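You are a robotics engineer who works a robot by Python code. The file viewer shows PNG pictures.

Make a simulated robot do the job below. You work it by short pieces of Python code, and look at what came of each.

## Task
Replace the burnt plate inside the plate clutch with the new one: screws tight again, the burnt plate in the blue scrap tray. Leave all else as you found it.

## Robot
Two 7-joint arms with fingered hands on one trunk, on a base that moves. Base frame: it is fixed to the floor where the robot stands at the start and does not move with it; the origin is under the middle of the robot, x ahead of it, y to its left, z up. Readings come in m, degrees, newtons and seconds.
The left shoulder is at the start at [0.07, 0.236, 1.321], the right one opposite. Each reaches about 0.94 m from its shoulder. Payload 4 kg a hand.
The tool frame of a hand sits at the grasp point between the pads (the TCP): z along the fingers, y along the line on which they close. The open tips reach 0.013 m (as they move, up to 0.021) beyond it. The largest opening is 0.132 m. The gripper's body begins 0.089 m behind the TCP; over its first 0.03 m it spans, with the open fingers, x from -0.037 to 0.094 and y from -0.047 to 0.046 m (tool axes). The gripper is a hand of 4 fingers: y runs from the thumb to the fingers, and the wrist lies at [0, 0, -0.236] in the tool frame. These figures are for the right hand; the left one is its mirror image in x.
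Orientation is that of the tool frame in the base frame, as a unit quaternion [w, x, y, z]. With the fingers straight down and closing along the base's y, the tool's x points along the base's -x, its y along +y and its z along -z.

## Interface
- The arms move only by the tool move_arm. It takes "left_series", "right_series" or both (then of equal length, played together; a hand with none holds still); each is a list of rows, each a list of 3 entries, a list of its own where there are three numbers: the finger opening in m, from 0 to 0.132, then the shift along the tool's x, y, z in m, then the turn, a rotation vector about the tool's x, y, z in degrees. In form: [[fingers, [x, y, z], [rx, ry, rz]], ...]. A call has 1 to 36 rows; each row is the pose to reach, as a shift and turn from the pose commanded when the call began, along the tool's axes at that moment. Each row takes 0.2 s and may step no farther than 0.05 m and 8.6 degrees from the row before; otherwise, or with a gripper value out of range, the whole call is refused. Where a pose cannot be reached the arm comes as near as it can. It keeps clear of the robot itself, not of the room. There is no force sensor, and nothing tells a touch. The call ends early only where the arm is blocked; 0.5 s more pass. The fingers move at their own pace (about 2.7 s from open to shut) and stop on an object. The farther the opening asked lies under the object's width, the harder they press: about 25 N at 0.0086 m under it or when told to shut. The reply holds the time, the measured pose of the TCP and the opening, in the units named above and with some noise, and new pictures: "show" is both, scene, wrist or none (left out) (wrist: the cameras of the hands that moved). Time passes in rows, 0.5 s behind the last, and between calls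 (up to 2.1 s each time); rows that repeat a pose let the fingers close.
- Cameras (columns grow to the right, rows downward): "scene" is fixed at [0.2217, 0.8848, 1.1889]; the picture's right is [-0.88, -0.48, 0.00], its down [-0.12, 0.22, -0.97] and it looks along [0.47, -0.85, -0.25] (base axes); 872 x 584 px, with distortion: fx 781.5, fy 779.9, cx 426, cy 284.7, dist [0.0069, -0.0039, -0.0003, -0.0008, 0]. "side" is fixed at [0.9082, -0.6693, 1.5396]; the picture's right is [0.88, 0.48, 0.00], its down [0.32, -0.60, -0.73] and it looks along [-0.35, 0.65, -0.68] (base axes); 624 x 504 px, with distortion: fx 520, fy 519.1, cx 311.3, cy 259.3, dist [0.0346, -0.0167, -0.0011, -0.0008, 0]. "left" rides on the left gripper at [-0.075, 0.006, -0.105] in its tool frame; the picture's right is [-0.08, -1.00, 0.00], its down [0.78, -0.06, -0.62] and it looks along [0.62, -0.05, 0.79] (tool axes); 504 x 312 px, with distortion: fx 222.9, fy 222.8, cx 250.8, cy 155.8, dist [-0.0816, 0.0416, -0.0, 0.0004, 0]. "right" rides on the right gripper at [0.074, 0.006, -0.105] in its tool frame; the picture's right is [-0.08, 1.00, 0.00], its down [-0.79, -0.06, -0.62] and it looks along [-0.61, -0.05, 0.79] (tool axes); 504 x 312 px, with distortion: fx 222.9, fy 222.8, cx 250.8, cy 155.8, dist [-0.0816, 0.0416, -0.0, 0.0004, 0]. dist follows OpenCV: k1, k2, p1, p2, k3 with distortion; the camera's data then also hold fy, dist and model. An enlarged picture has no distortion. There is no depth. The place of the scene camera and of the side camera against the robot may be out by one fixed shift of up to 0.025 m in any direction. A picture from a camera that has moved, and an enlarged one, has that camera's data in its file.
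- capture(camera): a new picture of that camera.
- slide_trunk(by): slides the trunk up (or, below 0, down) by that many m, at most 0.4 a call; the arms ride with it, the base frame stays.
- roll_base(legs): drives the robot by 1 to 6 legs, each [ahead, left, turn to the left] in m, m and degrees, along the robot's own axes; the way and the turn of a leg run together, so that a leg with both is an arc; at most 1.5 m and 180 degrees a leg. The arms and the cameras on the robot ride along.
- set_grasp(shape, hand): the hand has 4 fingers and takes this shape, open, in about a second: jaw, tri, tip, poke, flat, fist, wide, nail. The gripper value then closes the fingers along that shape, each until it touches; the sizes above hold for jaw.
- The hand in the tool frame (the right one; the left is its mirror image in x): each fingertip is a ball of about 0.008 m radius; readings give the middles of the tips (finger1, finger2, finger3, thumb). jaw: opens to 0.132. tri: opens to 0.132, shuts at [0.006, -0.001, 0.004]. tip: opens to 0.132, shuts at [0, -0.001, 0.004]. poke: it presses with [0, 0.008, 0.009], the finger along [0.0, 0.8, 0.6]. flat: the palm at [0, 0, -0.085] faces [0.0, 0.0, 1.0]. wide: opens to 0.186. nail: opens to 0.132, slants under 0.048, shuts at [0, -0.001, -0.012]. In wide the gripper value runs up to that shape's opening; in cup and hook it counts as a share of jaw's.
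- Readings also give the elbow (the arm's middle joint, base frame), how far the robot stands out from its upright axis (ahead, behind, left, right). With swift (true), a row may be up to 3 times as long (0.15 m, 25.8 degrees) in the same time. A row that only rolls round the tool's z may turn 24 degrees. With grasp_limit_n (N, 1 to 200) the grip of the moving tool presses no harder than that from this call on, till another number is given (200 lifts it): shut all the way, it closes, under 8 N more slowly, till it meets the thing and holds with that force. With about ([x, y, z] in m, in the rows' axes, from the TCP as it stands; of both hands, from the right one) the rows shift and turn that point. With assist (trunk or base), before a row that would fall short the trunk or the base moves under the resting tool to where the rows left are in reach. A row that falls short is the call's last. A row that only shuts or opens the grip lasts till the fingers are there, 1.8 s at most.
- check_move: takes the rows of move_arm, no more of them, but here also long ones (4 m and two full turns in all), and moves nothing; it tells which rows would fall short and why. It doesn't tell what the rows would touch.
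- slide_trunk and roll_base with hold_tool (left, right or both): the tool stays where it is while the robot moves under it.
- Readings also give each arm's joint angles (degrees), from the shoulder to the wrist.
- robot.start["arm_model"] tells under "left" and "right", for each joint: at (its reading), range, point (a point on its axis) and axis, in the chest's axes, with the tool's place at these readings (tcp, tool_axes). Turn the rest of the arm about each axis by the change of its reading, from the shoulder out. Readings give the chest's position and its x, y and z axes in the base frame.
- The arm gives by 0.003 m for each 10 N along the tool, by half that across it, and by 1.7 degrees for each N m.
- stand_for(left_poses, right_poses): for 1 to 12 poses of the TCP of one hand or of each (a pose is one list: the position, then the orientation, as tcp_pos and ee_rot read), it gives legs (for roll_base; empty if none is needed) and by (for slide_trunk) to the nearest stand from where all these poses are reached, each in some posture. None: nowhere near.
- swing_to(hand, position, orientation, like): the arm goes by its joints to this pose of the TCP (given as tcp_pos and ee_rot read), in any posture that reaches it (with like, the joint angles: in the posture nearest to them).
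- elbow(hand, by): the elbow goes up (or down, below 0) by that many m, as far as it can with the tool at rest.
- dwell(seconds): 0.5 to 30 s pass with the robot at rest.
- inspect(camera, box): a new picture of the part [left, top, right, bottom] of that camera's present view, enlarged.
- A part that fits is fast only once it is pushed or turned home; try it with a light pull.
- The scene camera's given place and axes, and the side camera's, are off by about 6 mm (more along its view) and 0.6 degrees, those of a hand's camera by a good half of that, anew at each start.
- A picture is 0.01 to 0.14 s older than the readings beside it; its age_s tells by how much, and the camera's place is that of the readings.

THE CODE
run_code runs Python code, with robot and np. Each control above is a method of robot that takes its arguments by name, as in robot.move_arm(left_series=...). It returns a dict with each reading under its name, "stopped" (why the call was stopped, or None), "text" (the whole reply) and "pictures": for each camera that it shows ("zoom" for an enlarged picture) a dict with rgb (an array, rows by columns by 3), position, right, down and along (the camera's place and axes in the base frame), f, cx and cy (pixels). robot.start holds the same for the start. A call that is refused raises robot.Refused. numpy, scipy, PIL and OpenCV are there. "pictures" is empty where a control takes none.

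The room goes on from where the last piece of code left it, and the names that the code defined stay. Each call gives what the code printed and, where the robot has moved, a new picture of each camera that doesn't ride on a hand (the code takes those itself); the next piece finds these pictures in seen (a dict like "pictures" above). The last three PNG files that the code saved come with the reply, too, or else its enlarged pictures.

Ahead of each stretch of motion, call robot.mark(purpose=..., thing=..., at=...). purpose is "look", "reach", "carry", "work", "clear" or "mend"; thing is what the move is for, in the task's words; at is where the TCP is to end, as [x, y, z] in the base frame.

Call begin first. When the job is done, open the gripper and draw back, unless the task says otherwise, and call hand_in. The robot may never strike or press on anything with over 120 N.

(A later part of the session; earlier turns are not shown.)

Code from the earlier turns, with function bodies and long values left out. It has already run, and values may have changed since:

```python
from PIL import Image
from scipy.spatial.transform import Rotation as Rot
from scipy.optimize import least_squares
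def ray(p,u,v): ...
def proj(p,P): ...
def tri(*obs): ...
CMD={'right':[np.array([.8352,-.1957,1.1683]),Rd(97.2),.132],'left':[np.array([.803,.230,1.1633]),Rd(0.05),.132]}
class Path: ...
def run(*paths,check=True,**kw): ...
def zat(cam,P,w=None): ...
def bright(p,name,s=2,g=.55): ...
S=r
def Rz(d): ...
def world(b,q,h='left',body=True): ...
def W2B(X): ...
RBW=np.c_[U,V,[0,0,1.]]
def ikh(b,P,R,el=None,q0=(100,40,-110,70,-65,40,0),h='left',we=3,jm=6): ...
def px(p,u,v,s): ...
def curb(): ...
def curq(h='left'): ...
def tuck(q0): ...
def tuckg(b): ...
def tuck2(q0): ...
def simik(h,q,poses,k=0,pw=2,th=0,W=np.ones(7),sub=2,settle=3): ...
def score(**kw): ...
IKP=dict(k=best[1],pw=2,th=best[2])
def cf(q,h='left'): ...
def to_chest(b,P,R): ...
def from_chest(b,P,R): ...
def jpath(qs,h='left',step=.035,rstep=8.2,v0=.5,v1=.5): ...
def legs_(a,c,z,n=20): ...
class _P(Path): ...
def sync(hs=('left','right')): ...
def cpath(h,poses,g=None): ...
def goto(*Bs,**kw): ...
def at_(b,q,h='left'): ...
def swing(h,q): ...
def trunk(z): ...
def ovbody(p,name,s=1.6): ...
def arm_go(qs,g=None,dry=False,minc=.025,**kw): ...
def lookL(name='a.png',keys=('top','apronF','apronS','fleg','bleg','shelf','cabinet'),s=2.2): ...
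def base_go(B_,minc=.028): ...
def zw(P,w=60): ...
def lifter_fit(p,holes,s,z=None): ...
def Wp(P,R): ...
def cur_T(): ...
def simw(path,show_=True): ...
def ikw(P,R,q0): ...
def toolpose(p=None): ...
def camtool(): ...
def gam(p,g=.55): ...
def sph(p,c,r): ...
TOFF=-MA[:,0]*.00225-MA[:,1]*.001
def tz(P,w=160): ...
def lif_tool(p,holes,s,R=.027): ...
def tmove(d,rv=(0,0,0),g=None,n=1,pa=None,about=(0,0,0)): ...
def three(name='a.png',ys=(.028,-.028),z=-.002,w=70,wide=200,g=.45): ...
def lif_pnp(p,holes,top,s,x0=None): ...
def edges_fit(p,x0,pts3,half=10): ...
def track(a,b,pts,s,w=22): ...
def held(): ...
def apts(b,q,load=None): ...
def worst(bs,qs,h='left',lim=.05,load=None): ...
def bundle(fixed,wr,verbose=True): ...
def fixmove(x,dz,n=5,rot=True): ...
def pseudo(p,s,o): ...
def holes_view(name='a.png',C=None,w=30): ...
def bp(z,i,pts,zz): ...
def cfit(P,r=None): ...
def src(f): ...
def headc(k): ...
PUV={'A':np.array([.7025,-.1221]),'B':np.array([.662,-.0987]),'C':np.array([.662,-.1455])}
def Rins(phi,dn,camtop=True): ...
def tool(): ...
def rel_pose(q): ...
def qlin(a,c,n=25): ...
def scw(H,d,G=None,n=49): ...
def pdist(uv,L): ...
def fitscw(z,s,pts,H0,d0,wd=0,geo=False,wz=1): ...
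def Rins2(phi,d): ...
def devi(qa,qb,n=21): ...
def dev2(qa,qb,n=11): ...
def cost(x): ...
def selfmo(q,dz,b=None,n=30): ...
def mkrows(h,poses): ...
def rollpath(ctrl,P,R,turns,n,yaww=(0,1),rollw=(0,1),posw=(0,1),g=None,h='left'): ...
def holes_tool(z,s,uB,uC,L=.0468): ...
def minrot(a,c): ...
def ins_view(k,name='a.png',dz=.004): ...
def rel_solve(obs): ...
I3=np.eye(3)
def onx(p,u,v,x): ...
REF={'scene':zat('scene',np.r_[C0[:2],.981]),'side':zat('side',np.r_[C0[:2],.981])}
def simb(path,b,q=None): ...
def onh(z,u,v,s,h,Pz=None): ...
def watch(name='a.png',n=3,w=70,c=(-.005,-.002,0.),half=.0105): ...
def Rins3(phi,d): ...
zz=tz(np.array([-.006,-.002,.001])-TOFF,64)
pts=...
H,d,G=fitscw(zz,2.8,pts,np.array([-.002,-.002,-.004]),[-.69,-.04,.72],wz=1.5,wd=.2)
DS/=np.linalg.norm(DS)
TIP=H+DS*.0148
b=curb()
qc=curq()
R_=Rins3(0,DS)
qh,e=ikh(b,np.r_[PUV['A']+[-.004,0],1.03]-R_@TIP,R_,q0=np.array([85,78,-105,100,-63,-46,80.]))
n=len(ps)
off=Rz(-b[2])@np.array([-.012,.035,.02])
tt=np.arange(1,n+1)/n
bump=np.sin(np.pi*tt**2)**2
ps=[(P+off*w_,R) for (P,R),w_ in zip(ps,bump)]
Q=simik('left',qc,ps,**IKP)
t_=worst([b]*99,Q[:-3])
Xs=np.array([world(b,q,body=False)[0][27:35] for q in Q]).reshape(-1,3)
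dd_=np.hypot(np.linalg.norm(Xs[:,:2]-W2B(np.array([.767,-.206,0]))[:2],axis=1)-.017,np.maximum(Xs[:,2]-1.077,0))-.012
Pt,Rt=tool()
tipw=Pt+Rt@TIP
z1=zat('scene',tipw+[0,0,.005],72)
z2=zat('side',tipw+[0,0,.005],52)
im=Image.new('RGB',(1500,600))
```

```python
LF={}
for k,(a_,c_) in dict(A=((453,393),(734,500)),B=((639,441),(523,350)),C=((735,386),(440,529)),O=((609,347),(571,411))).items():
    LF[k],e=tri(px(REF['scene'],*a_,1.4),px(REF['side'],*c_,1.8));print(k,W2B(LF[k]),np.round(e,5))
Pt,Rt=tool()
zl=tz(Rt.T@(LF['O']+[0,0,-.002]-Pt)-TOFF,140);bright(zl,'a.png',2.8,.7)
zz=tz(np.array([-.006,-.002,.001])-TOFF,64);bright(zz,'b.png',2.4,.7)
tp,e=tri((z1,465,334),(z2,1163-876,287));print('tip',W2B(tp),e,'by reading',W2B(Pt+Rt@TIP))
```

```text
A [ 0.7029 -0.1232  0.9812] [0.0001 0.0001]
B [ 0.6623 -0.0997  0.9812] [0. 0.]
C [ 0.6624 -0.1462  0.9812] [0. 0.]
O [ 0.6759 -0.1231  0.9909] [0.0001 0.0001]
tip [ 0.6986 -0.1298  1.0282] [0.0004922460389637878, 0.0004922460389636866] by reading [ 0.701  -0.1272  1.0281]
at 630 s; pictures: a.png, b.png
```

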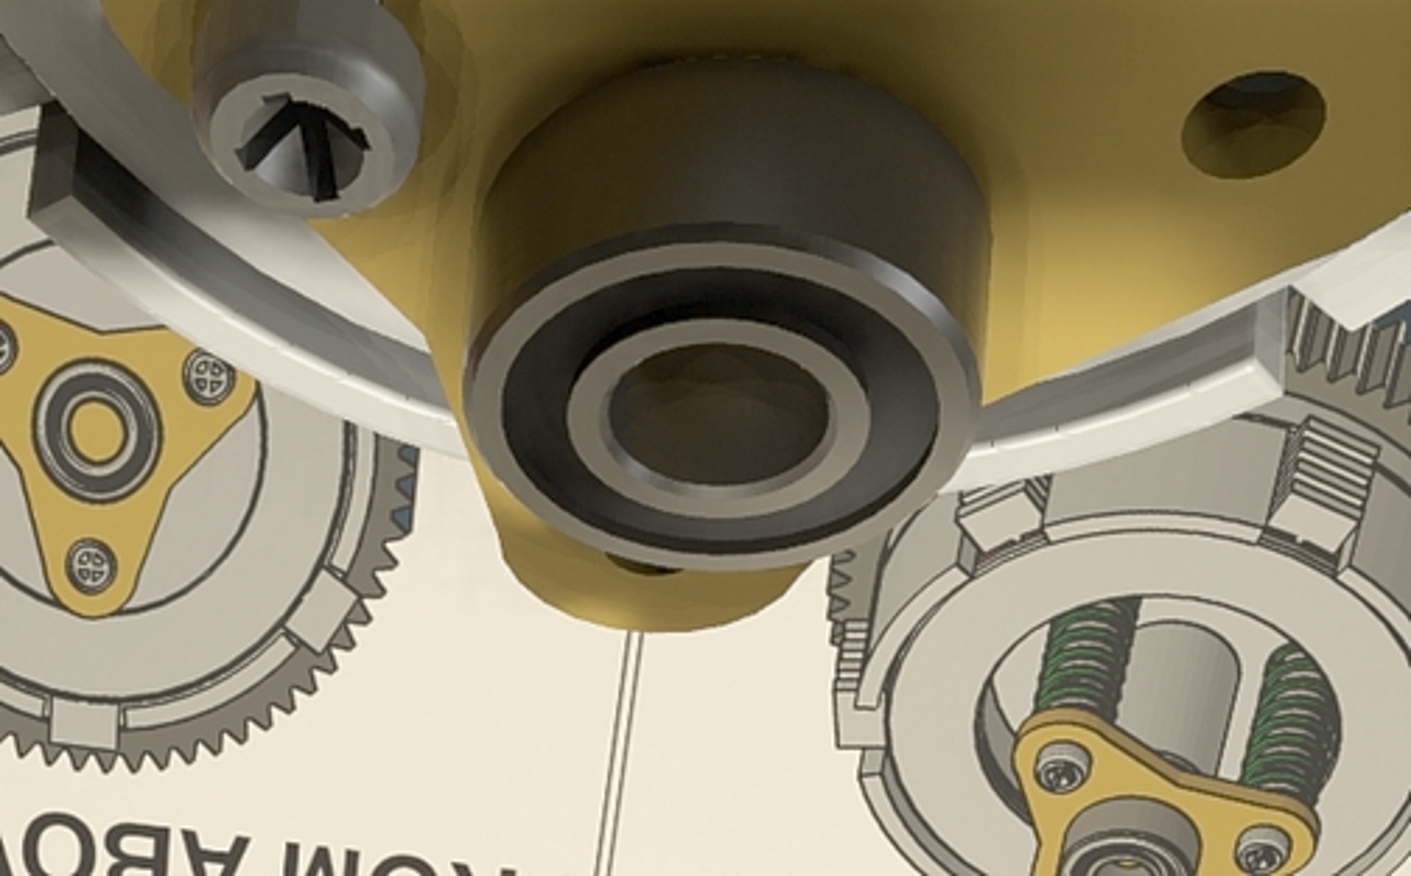

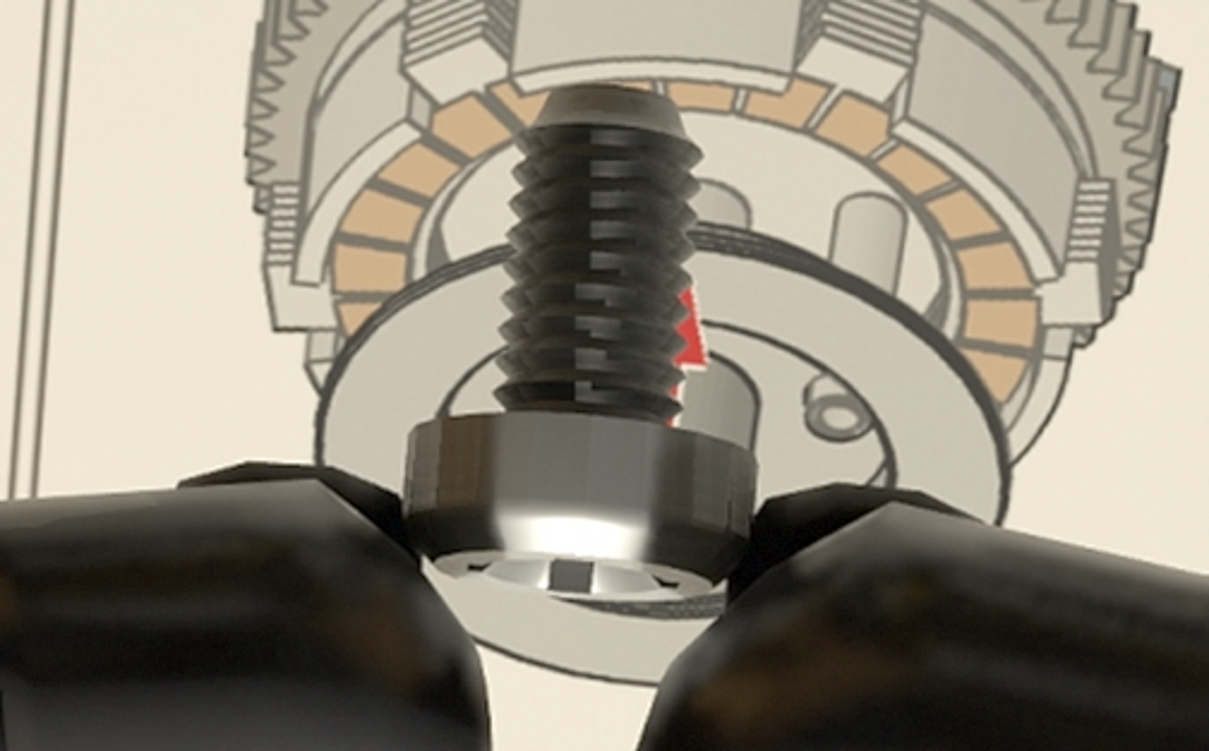

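```python
def lifter_fit(z,s,obs):
    Pt,Rt=tool()
    def X(x,P): return Rt.T@(Rot.from_rotvec(x[3:]/100).apply(P-LF['O'])+LF['O']-Pt-x[:3]/1000)
    f=lambda x:np.r_[np.concatenate([proj(z,X(x,P))[0]-((np.array(u)+.5)/s-.5) for P,u in obs]),x[3:]*1.]
    o=least_squares(f,np.zeros(6));print('hand true-reading mm (bench)',(RBW.T@o.x[:3]).round(2),'rot',np.degrees(o.x[3:]/100).round(2),'res',o.fun[:-3].round(1));return lambda P:X(o.x,P)
CH=LF['C']+RBW@[-.0002,.0004,.0088]
Xt=lifter_fit(zl,2.8,[(LF['O'],(718,418)),(LF['B'],(1254,125)),(CH,(303,146))]);tA=Xt(LF['A']);print('A px',(proj(zl,tA)+.5)*2.8-.5)
pts={0:[(430,563),(712,585),(520,549),(640,598),(530,590),(640,558)],1:[(403,515),(752,535)],2:[(408,432),(757,455),(500,412),(660,425)],4:[(548,92),(662,100),(605,85)]}
H,d,G=fitscw(zz,2.4,pts,np.array([-.002,-.002,-.004]),DS,wz=1.5,wd=.3)
o,r=ray(*px(zz,604,95,2.4))
for L_ in (0,-.002,.002):
    tip_t=o+r*(np.linalg.norm(H+d*.0148-o)+L_);print('tip-A by hand camera',(RBW.T@Rt@(tip_t-tA)*1000).round(2),'scene px',proj(z1,LF['A']+Rt@(tip_t-tA)).round(1),'side',proj(z2,LF['A']+Rt@(tip_t-tA)).round(1))
print('seen scene (465,334), side (287,287); gravity',Rt.T@[0,0,-1])
```

```text
hand true-reading mm (bench) [-3.7  -1.93  0.24] rot [-0.08  0.03  0.08] res [-0.   0.1 -0.   0.   0.  -0.1]
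A px [[644.745  543.5052]]
H [-0.54 -1.54 -1.89] d [-0.73  -0.017  0.683] tip [-11.49  -1.8    8.36] rms 1.65
tip-A by hand camera [-6.36 -6.1  47.04] scene px [[476.4 333.9]] side [[269.1 280.9]]
tip-A by hand camera [-8.27 -6.26 47.62] scene px [[492.6 329.6]] side [[255.3 274.9]]
tip-A by hand camera [-4.45 -5.95 46.45] scene px [[460.2 338.2]] side [[282.8 286.9]]
seen scene (465,334), side (287,287); gravity [-0.6968 -0.0302  0.7166]
at 630 s; pictures: none, as the robot has not moved
```

```python
P0=CMD['left'][0].copy();goal=P0+RBW@np.array([.00475,.0063,-.0425])
run(Path('left').curve([goal+[0,0,.02]],goal,n=6,v0=.6,v1=.2))
z1,z2=ins_view('A','b.png');z=watch();Pt,Rt=tool()
zl=tz(np.array([-.008,-.002,.0])-TOFF,150);bright(zl,'c.png',2.8,.7)
```

```text
t 631.3 stopped None
left [ 0.7168 -0.0348  0.9999] yaw -171.2 z [ 0.6922  0.0856 -0.7166] gap 0.0023 [60, 82, -81, 97, -55, -49, 73]
 rows 6 reading-cmd mm [ 2.4 -3.1  0.1]
gap 0.0023 gravity in tool [-0.7  -0.03  0.72]
at 631 s; pictures: scene, side, b.png, a.png, c.png
```

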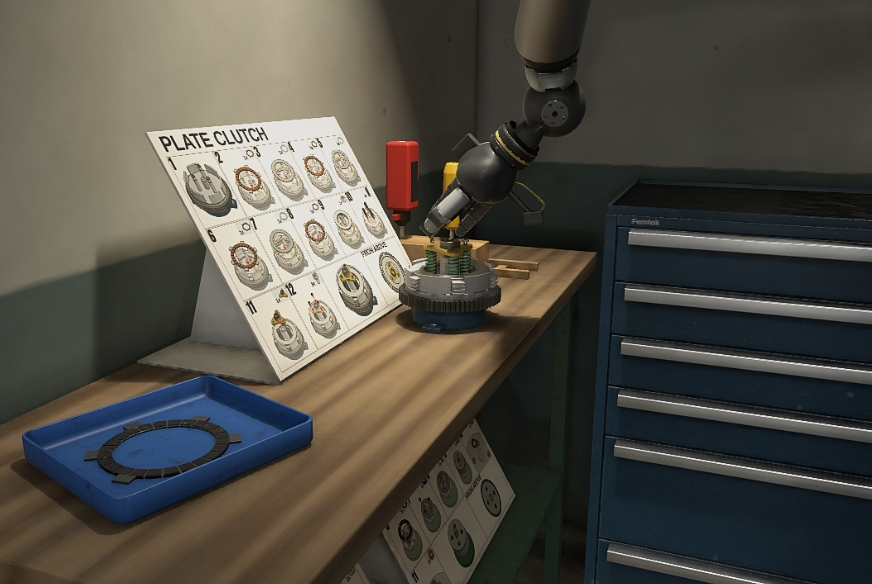

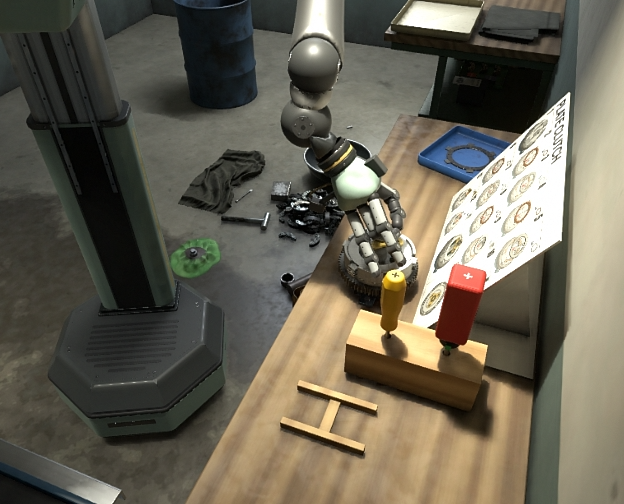

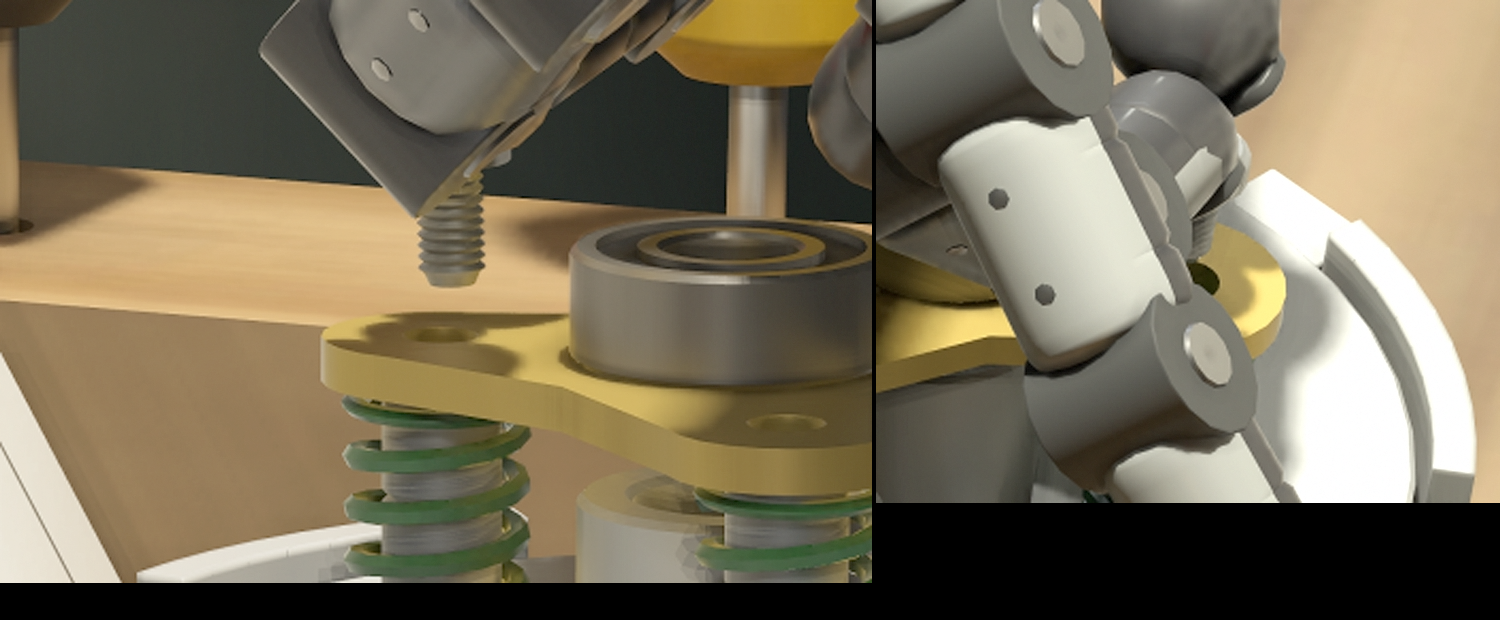

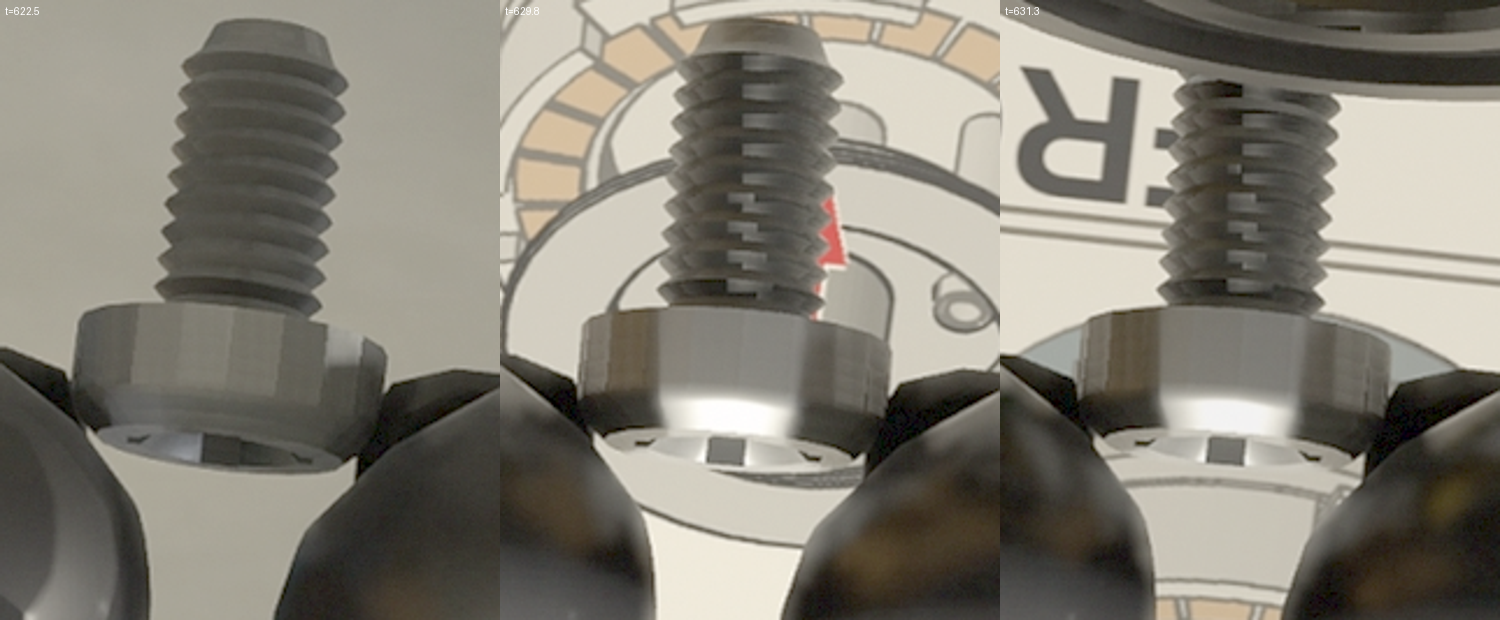

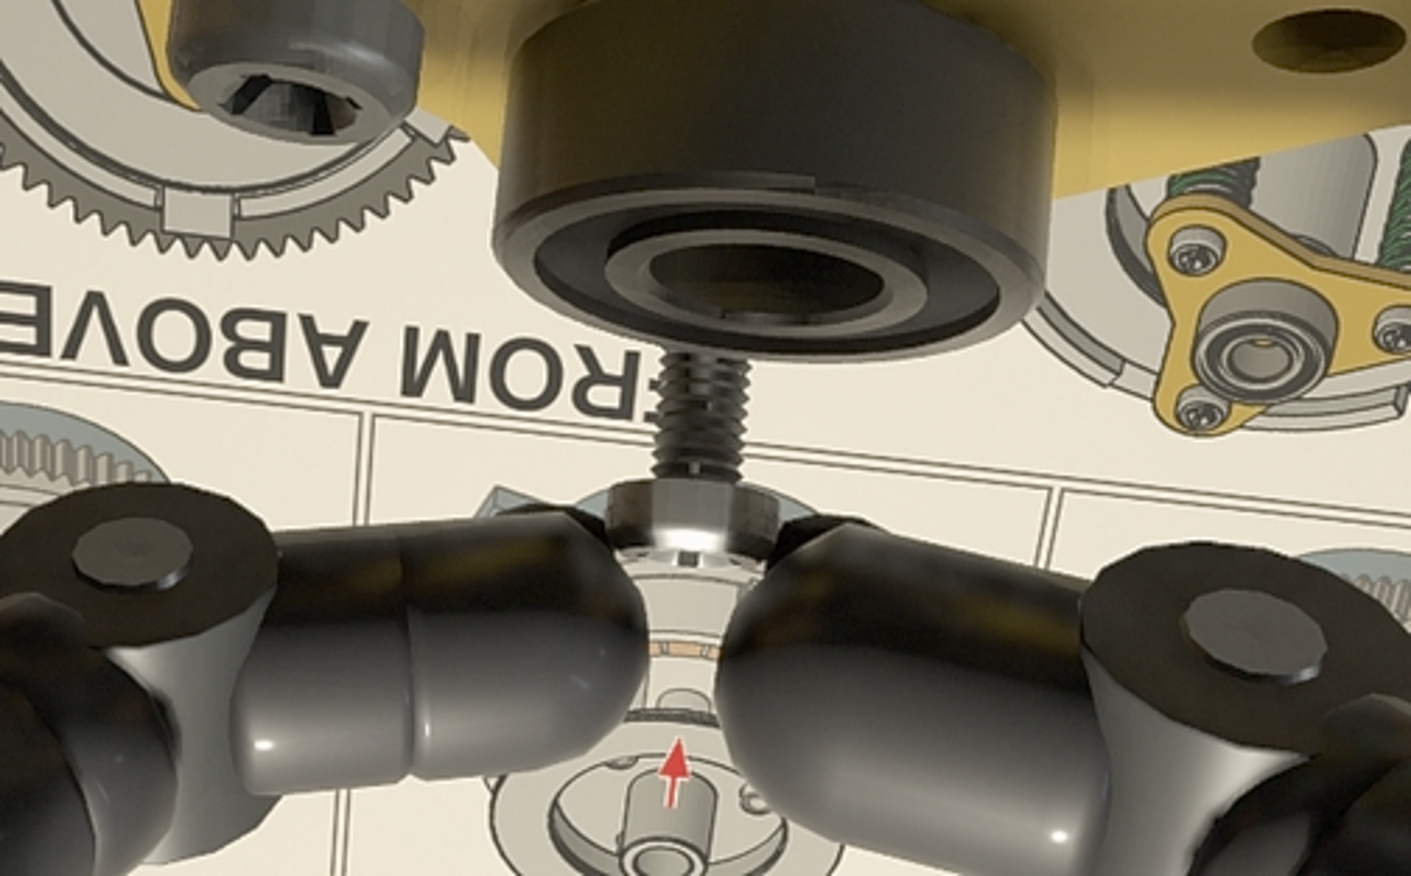

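```python
Xt=lifter_fit(zl,2.8,[(LF['O'],(766,280)),(LF['B'],(1329,41)),(CH,(290,104))]);tA=Xt(LF['A'])
o_tip,r_tip=o.copy(),r.copy()
x=rel_solve([(z1,(452,283),(438,334),I3,LF['A'],1),(zz,px(zz,604,95,2.4)[1:],proj(zz,tA)[0],Rt,tA,1)])
print('side px tip edge',proj(z2,LF['A']+RBW@x+[0,0,.002]+.0029*z2['right'])+[876,0],'hole edge',proj(z2,LF['A']+.00335*z2['right'])+[876,0])
```

```text
hand true-reading mm (bench) [-3.81 -1.33 -0.04] rot [-0.03  0.04  0.05] res [-0.2  0.1  0.  -0.   0.1 -0. ]
tip-hole mm (U,V,z) [-1.05 -0.69  4.4 ] res [0.11 0.11]
side px tip edge [[1209.9958  235.9392]] hole edge [[1218.6493  279.6875]]
at 631 s; pictures: none, as the robot has not moved
```

```python
robot.mark(purpose='work',thing='second screw into the rear hole of the lifter plate',at=(CMD['left'][0]-[0,0,.01]).tolist())
P0=CMD['left'][0].copy();dv=RBW@np.array([.0009,.001,0])
run(Path('left').to(P0+dv+[0,0,-.002],n=1).to(P0+dv+[0,0,-.0034],n=1))
z1,z2=ins_view('A','b.png');Pt,Rt=tool()
zl=tz(np.array([-.008,-.002,.0])-TOFF,150);bright(zl,'c.png',2.8,.7)
```

```text
t 631.9 stopped None
left [ 0.7177 -0.0323  0.9967] yaw -171.3 z [ 0.6918  0.0848 -0.7171] gap 0.0023 [59, 82, -81, 97, -54, -49, 72]
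 rows 2 reading-cmd mm [ 2.6 -1.7  0.3]
at 632 s; pictures: scene, side, b.png, c.png
```

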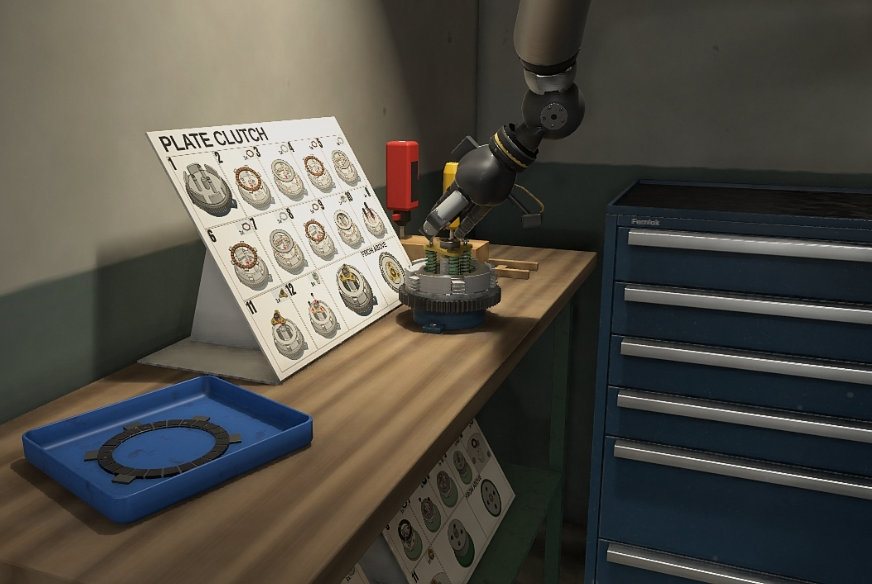

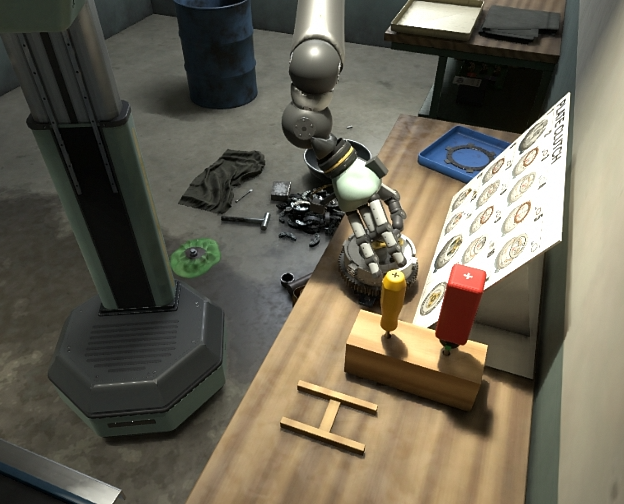

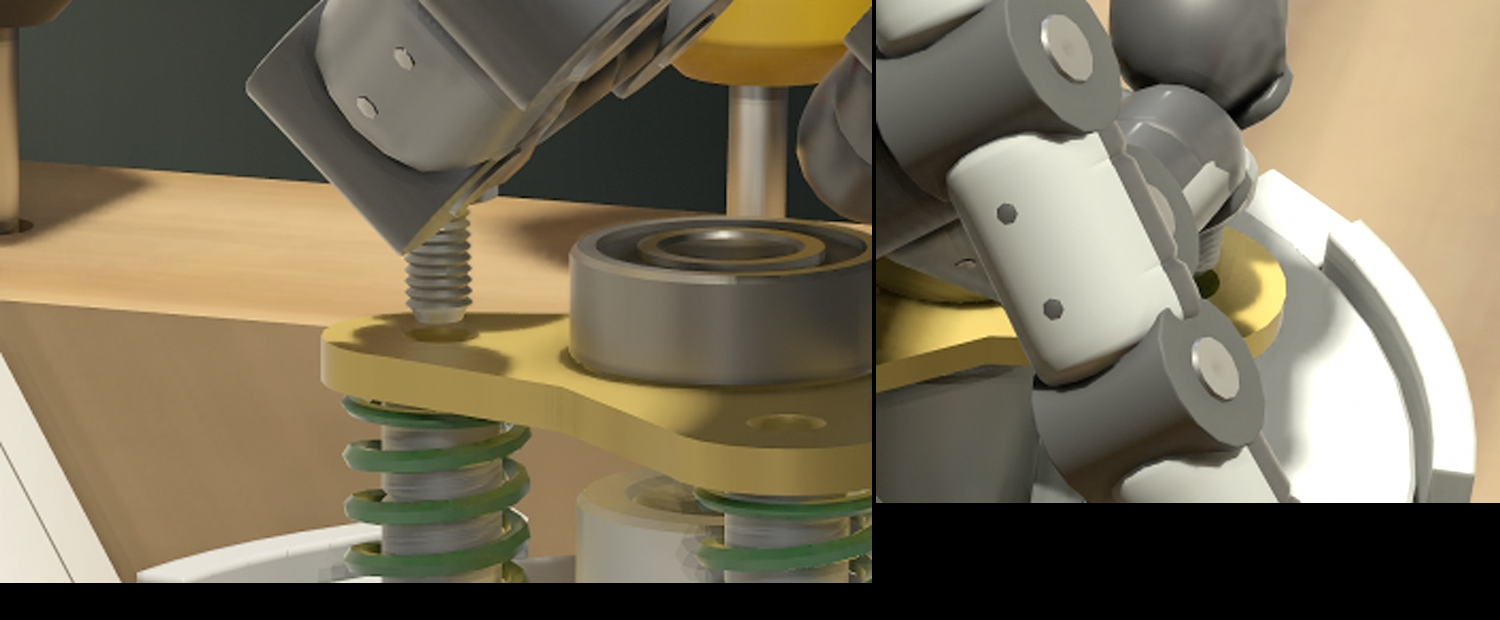

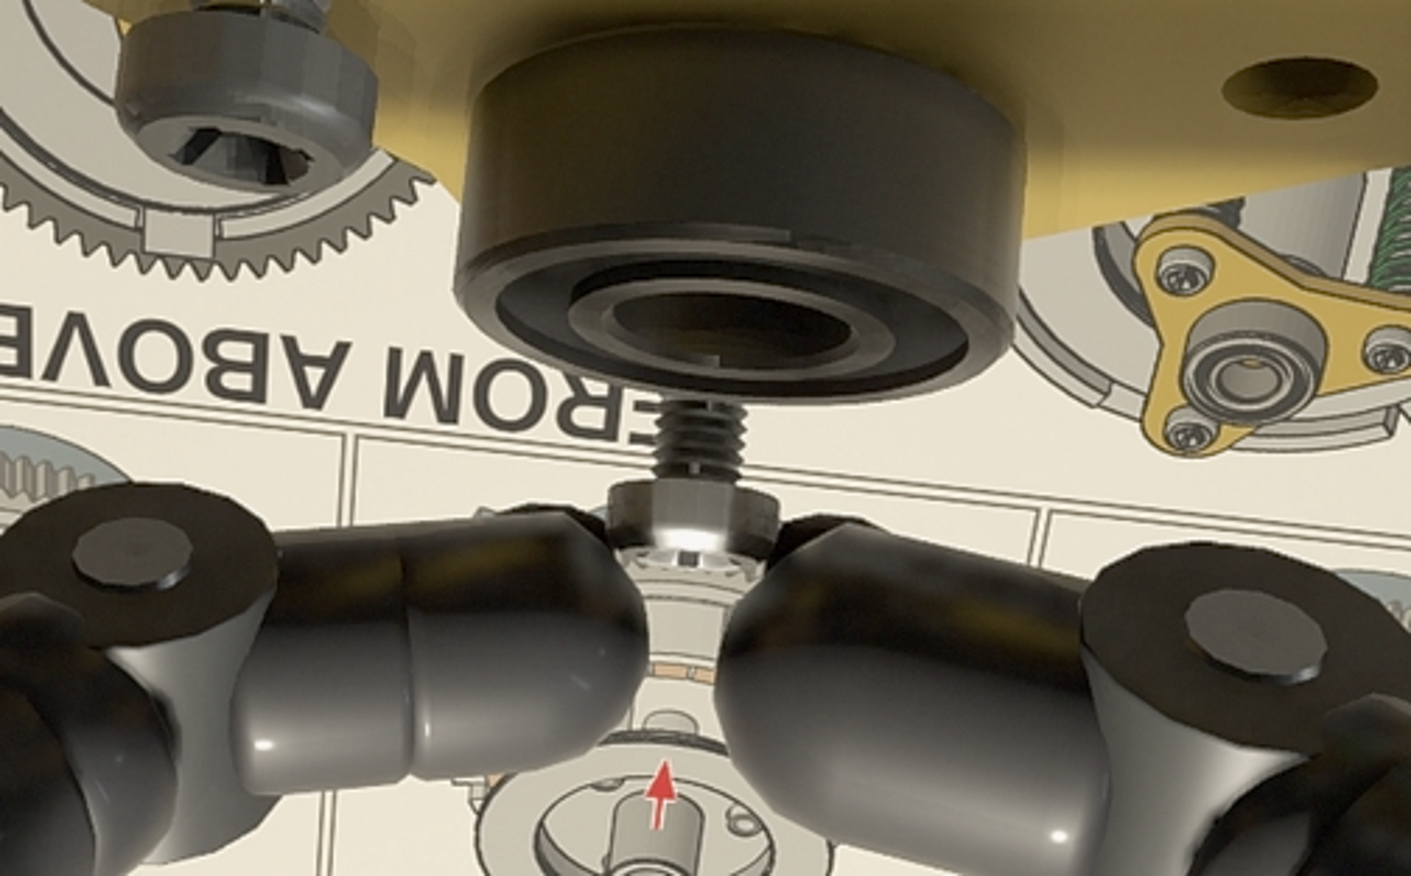

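```python
Xt=lifter_fit(zl,2.8,[(LF['O'],(732,327)),(LF['B'],(1301,88)),(CH,(241,156))]);tA=Xt(LF['A'])
x=rel_solve([(z1,(438.5,319),(438,334),I3,LF['A'],1),(zz,px(zz,604,95,2.4)[1:],proj(zz,tA)[0],Rt,tA,1)])
cor=np.array([-.00015,.0003,0])-x*[1,1,0];print(cor*1000);assert np.linalg.norm(cor)<.0008
P0=CMD['left'][0].copy();dv=RBW@cor;pa=Path('left')
for dz in (.0005,.0025,.0045,x[2]+.0048): pa.to(P0+dv+[0,0,-dz],n=1)
run(pa)
z1,z2=ins_view('A','b.png');z=watch()
zl=tz(np.array([-.008,-.002,.0])-TOFF,150);bright(zl,'c.png',2.8,.7)
```

```text
hand true-reading mm (bench) [-3.89 -2.13  0.17] rot [-0.01  0.02  0.03] res [-0.1  0.1  0.  -0.   0.1 -0. ]
tip-hole mm (U,V,z) [-0.39  0.86  1.49] res [0.05 0.05]
[ 0.2396 -0.5593  0.    ]
t 632.9 stopped None
left [ 0.7169 -0.0332  0.9896] yaw -171.2 z [ 0.6922  0.0856 -0.7166] gap 0.0031 [59, 81, -82, 96, -53, -49, 72]
 rows 4 reading-cmd mm [ 1.5 -2.  -0.5]
gap 0.0031 gravity in tool [-0.7  -0.03  0.72]
at 633 s; pictures: scene, side, b.png, a.png, c.png
```

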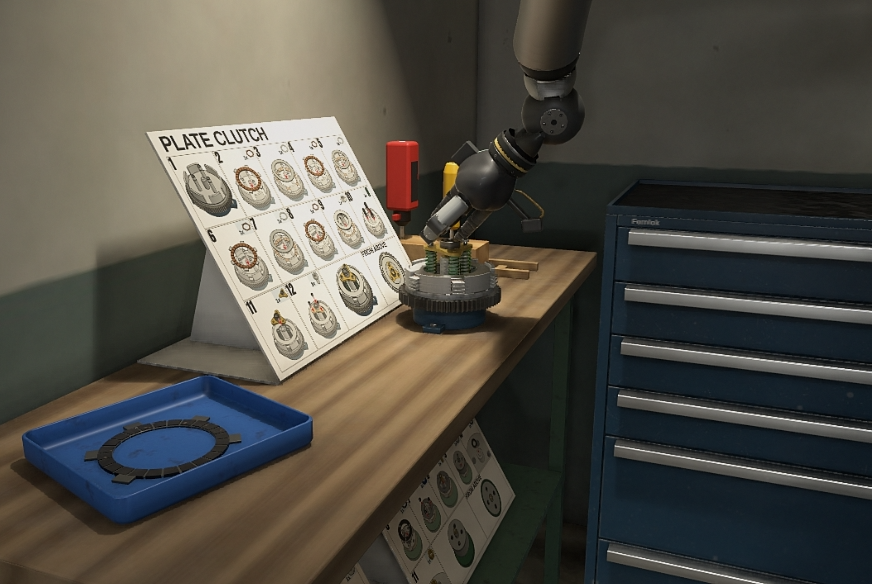

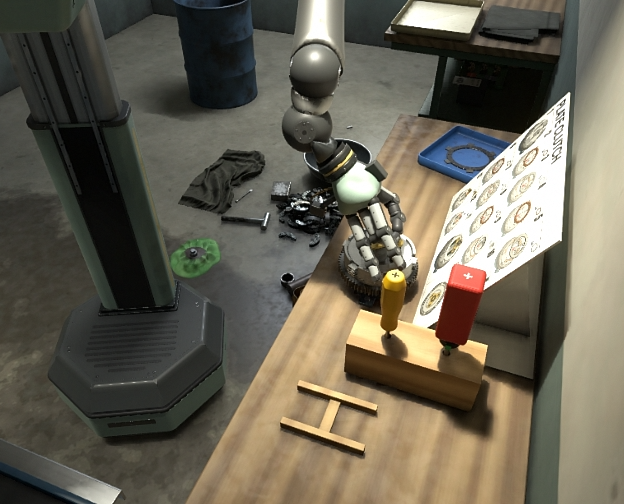

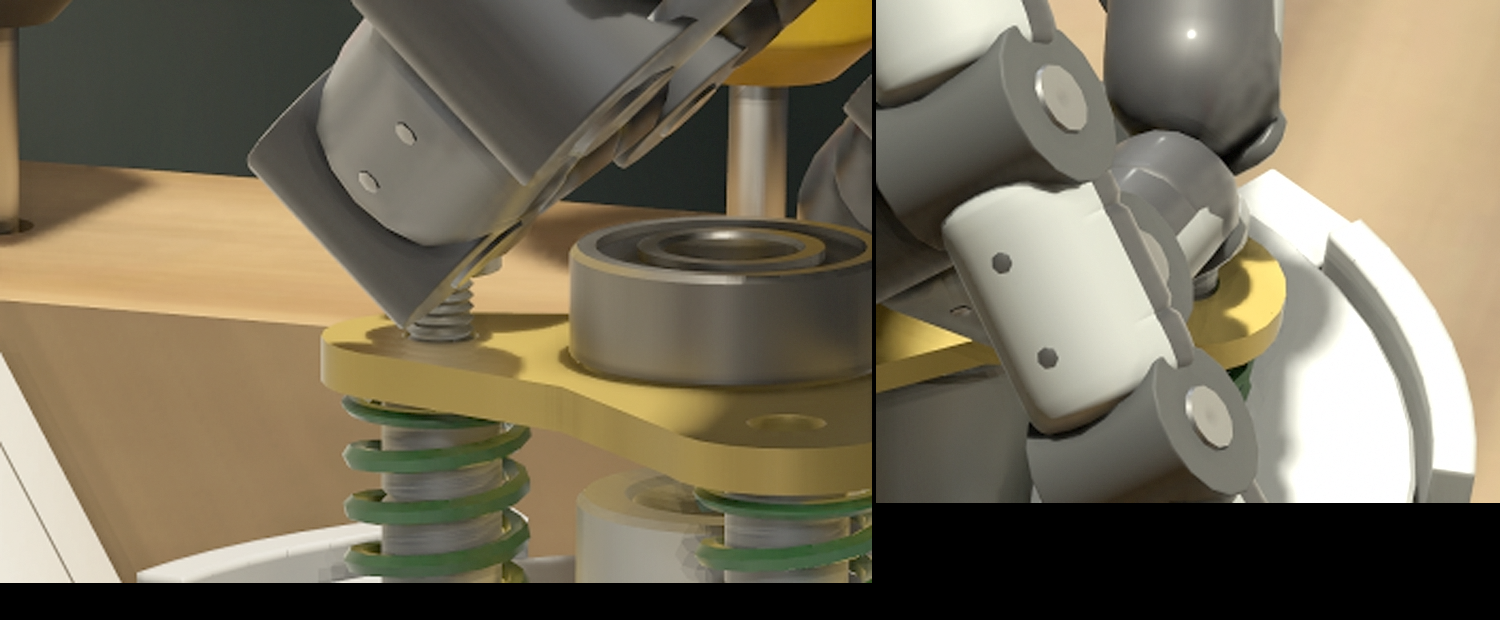

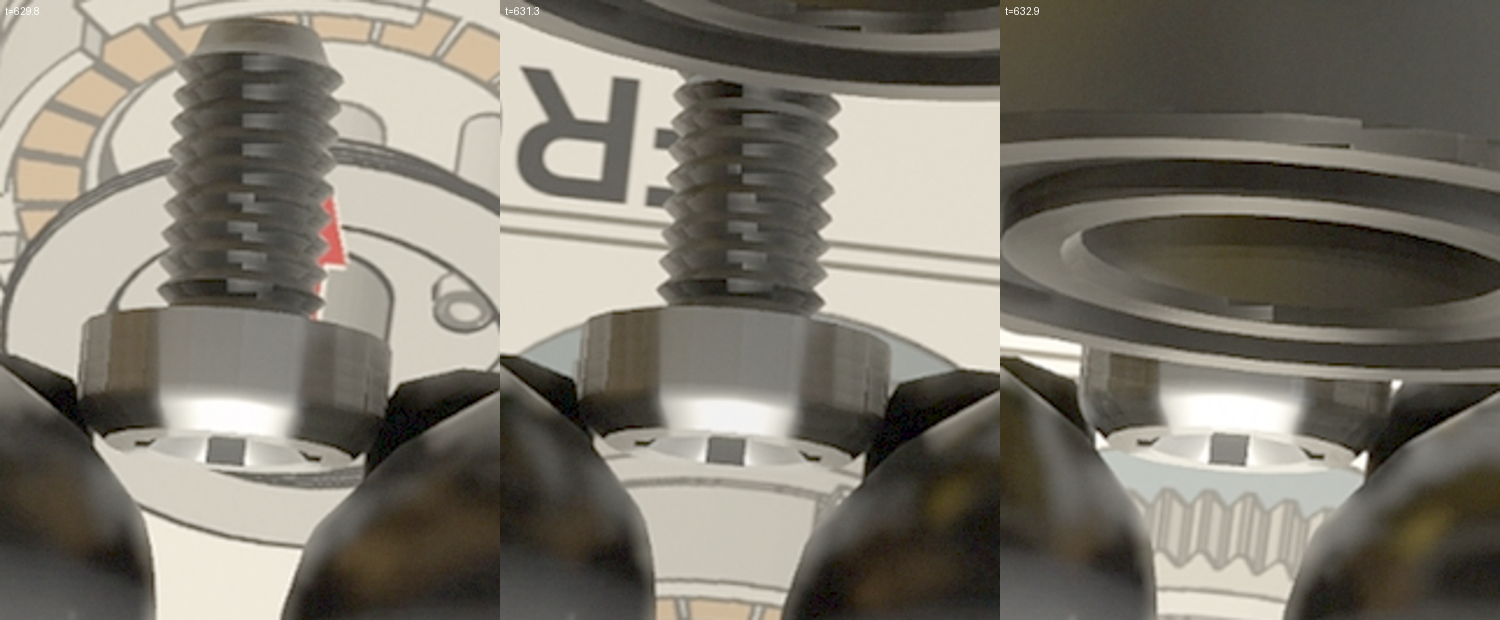

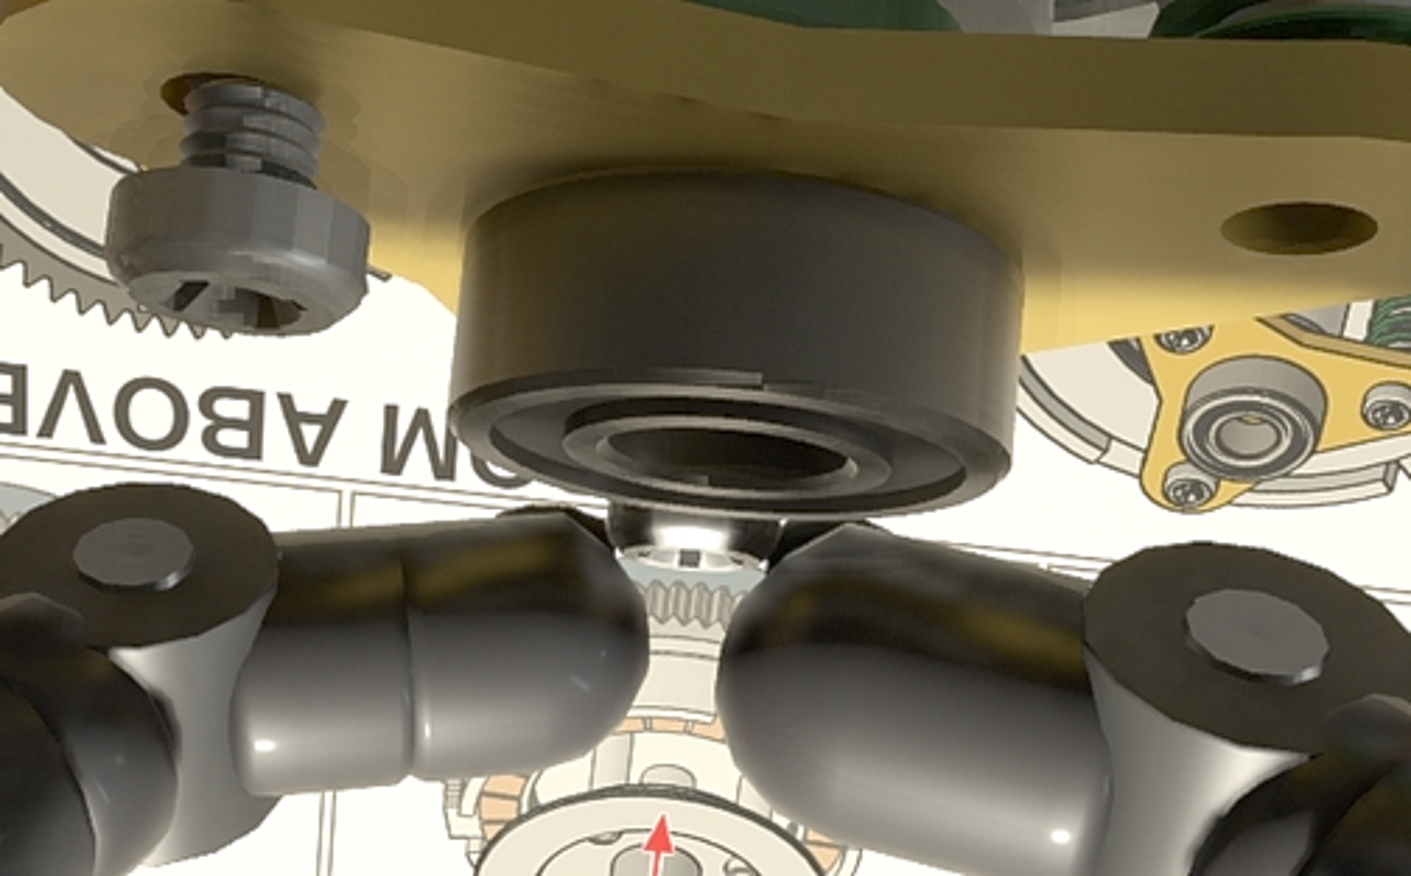

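```python
P0=CMD['left'][0].copy()
run(Path('left').to(P0+[0,0,-.0009],n=1).grip(.012,1))
z1,z2=ins_view('A','b.png');print(S['left_fingertips'])
zl=tz(np.array([-.008,-.002,.0])-TOFF,150);bright(zl,'c.png',2.4,.7)
```

```text
t 634.5 stopped None
left [ 0.7171 -0.0333  0.9896] yaw -171.2 z [ 0.6922  0.0856 -0.7166] gap 0.0124 [59, 81, -82, 96, -53, -49, 71]
 rows 2 reading-cmd mm [ 1.7 -2.1  0.4]
[[-0.0232, 0.0986, -0.0096], [0.0, 0.0141, -0.0109], [0.0235, 0.1023, -0.0105], [0.0004, -0.0158, -0.0119]]
at 634 s; pictures: scene, side, b.png, c.png
```

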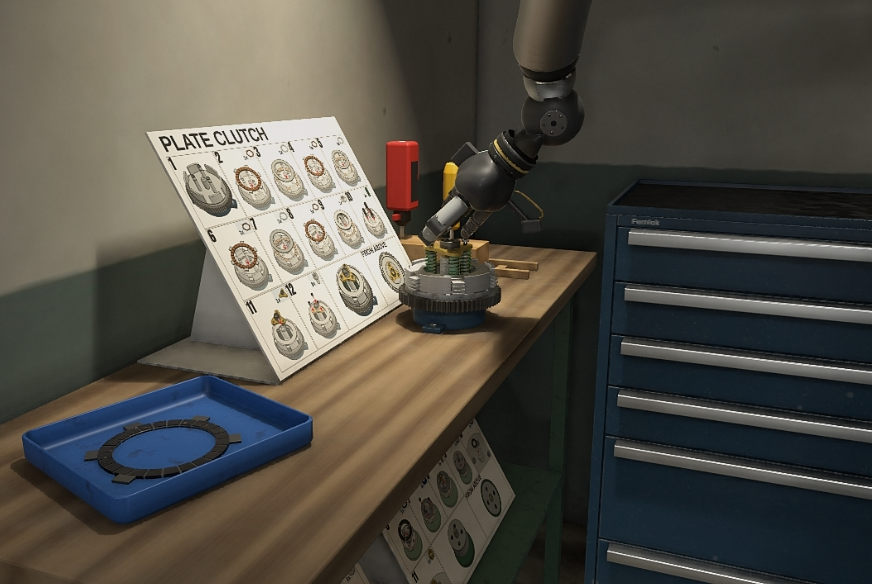

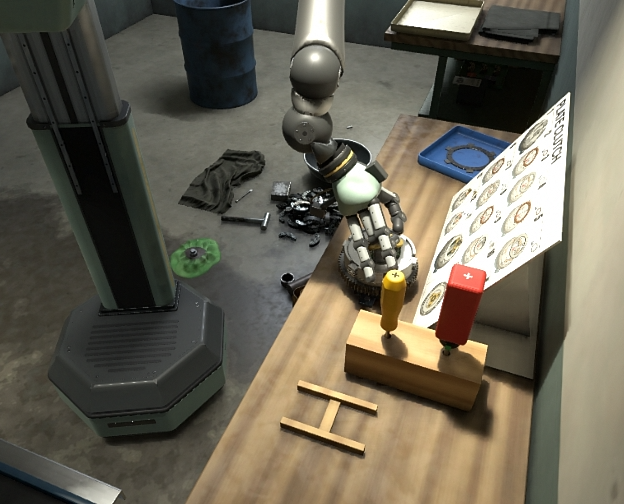

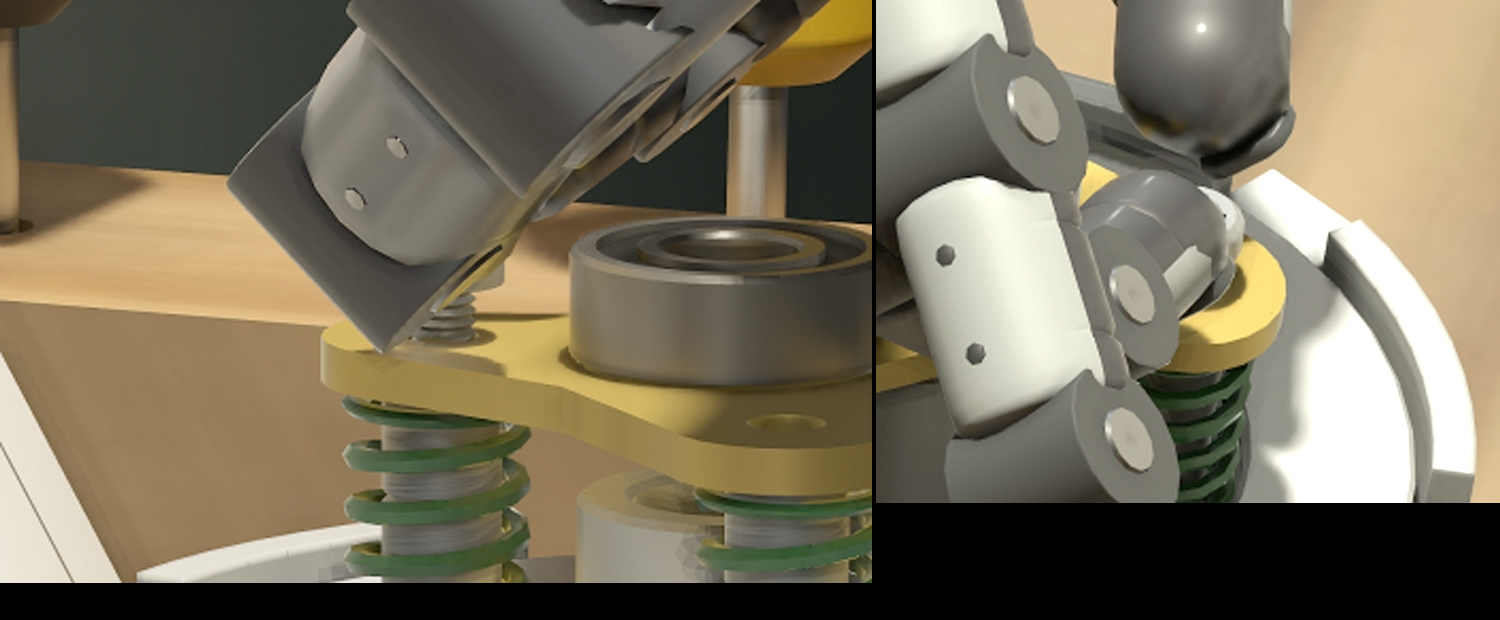

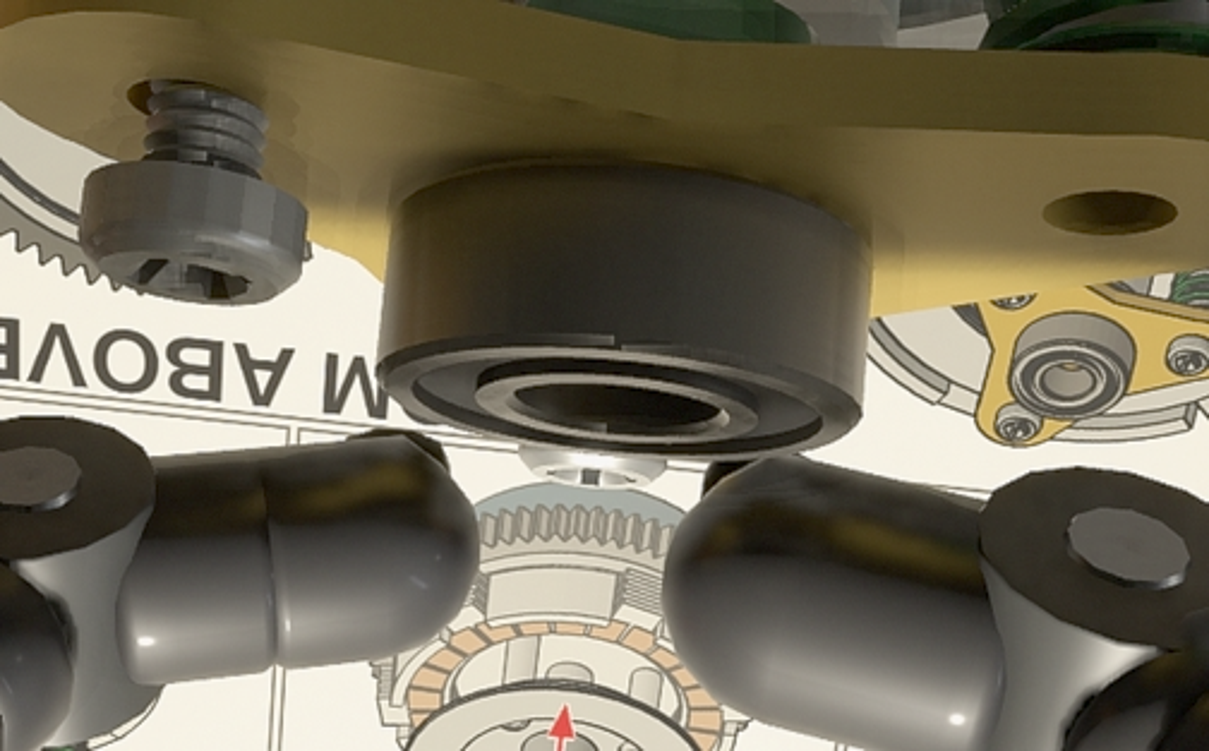

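```python
LOAD=0.
b=curb();qc=curq();T0,R0=cf(qc)
q1=simik('left',qc,[(T0+[0,0,dz],R0) for dz in (.01,.02,.03,.04)],**IKP)[-1]
ps=jpath([q1,[q1[0]+6,84,q1[2]+4,112,-72,-40,66],[88,82,-85,116,-30,5,-40],[95,83,-92,115,-9,19,-101]],step=.045,rstep=11,v0=.7,v1=.4);n=len(ps)
tt=1-np.arange(1,n+1)/n;bump=np.sin(np.pi*tt**2)**2;off=Rz(-b[2])@np.array([-.02,.035,.03])
ps=[(T0+[0,0,dz],R0) for dz in (.004,.013,.026,.04)]+[(P+off*w_,R) for (P,R),w_ in zip(ps,bump)]
Q=simik('left',qc,ps,**IKP);print(len(ps),Q[::5].round().astype(int).tolist(),Q[-1].round(),worst([b]*99,Q[4:]))
Xs=np.array([world(b,q,body=False)[0][27:35] for q in Q]).reshape(-1,3);dd_=np.hypot(np.linalg.norm(Xs[:,:2]-W2B(np.array([.767,-.206,0]))[:2],axis=1)-.017,np.maximum(Xs[:,2]-1.077,0))-.012;print('yellow',dd_.min())
print([world(b,q,body=False)[2].round(2).tolist() for q in Q[::3]])
pa=cpath('left',ps)
for e in pa.p[4:]: e[2]=.024
print(robot.check_move(left_series=mkrows('left',pa.p))['text'][:200].split('left fingertips')[0])
```

```text
28 [[59, 82, -82, 97, -54, -49, 72], [65, 85, -77, 106, -64, -43, 67], [70, 90, -71, 119, -58, -24, 30], [72, 86, -70, 118, -41, -7, -19], [73, 83, -69, 115, -26, 8, -63], [74, 82, -68, 115, -15, 17, -95]] [  74.   83.  -68.  115.  -13.   19. -102.] fing-drivers:23 fing-items:33
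yellow 0.04588839673502755
[[0.71, -0.12, 1.0], [0.71, -0.12, 1.03], [0.65, -0.17, 1.07], [0.58, -0.22, 1.11], [0.52, -0.3, 1.15], [0.48, -0.36, 1.2], [0.44, -0.4, 1.25], [0.4, -0.42, 1.3], [0.38, -0.42, 1.34], [0.37, -0.42, 1.37]]
every row is in reach
at 634 s; pictures: scene, side
```

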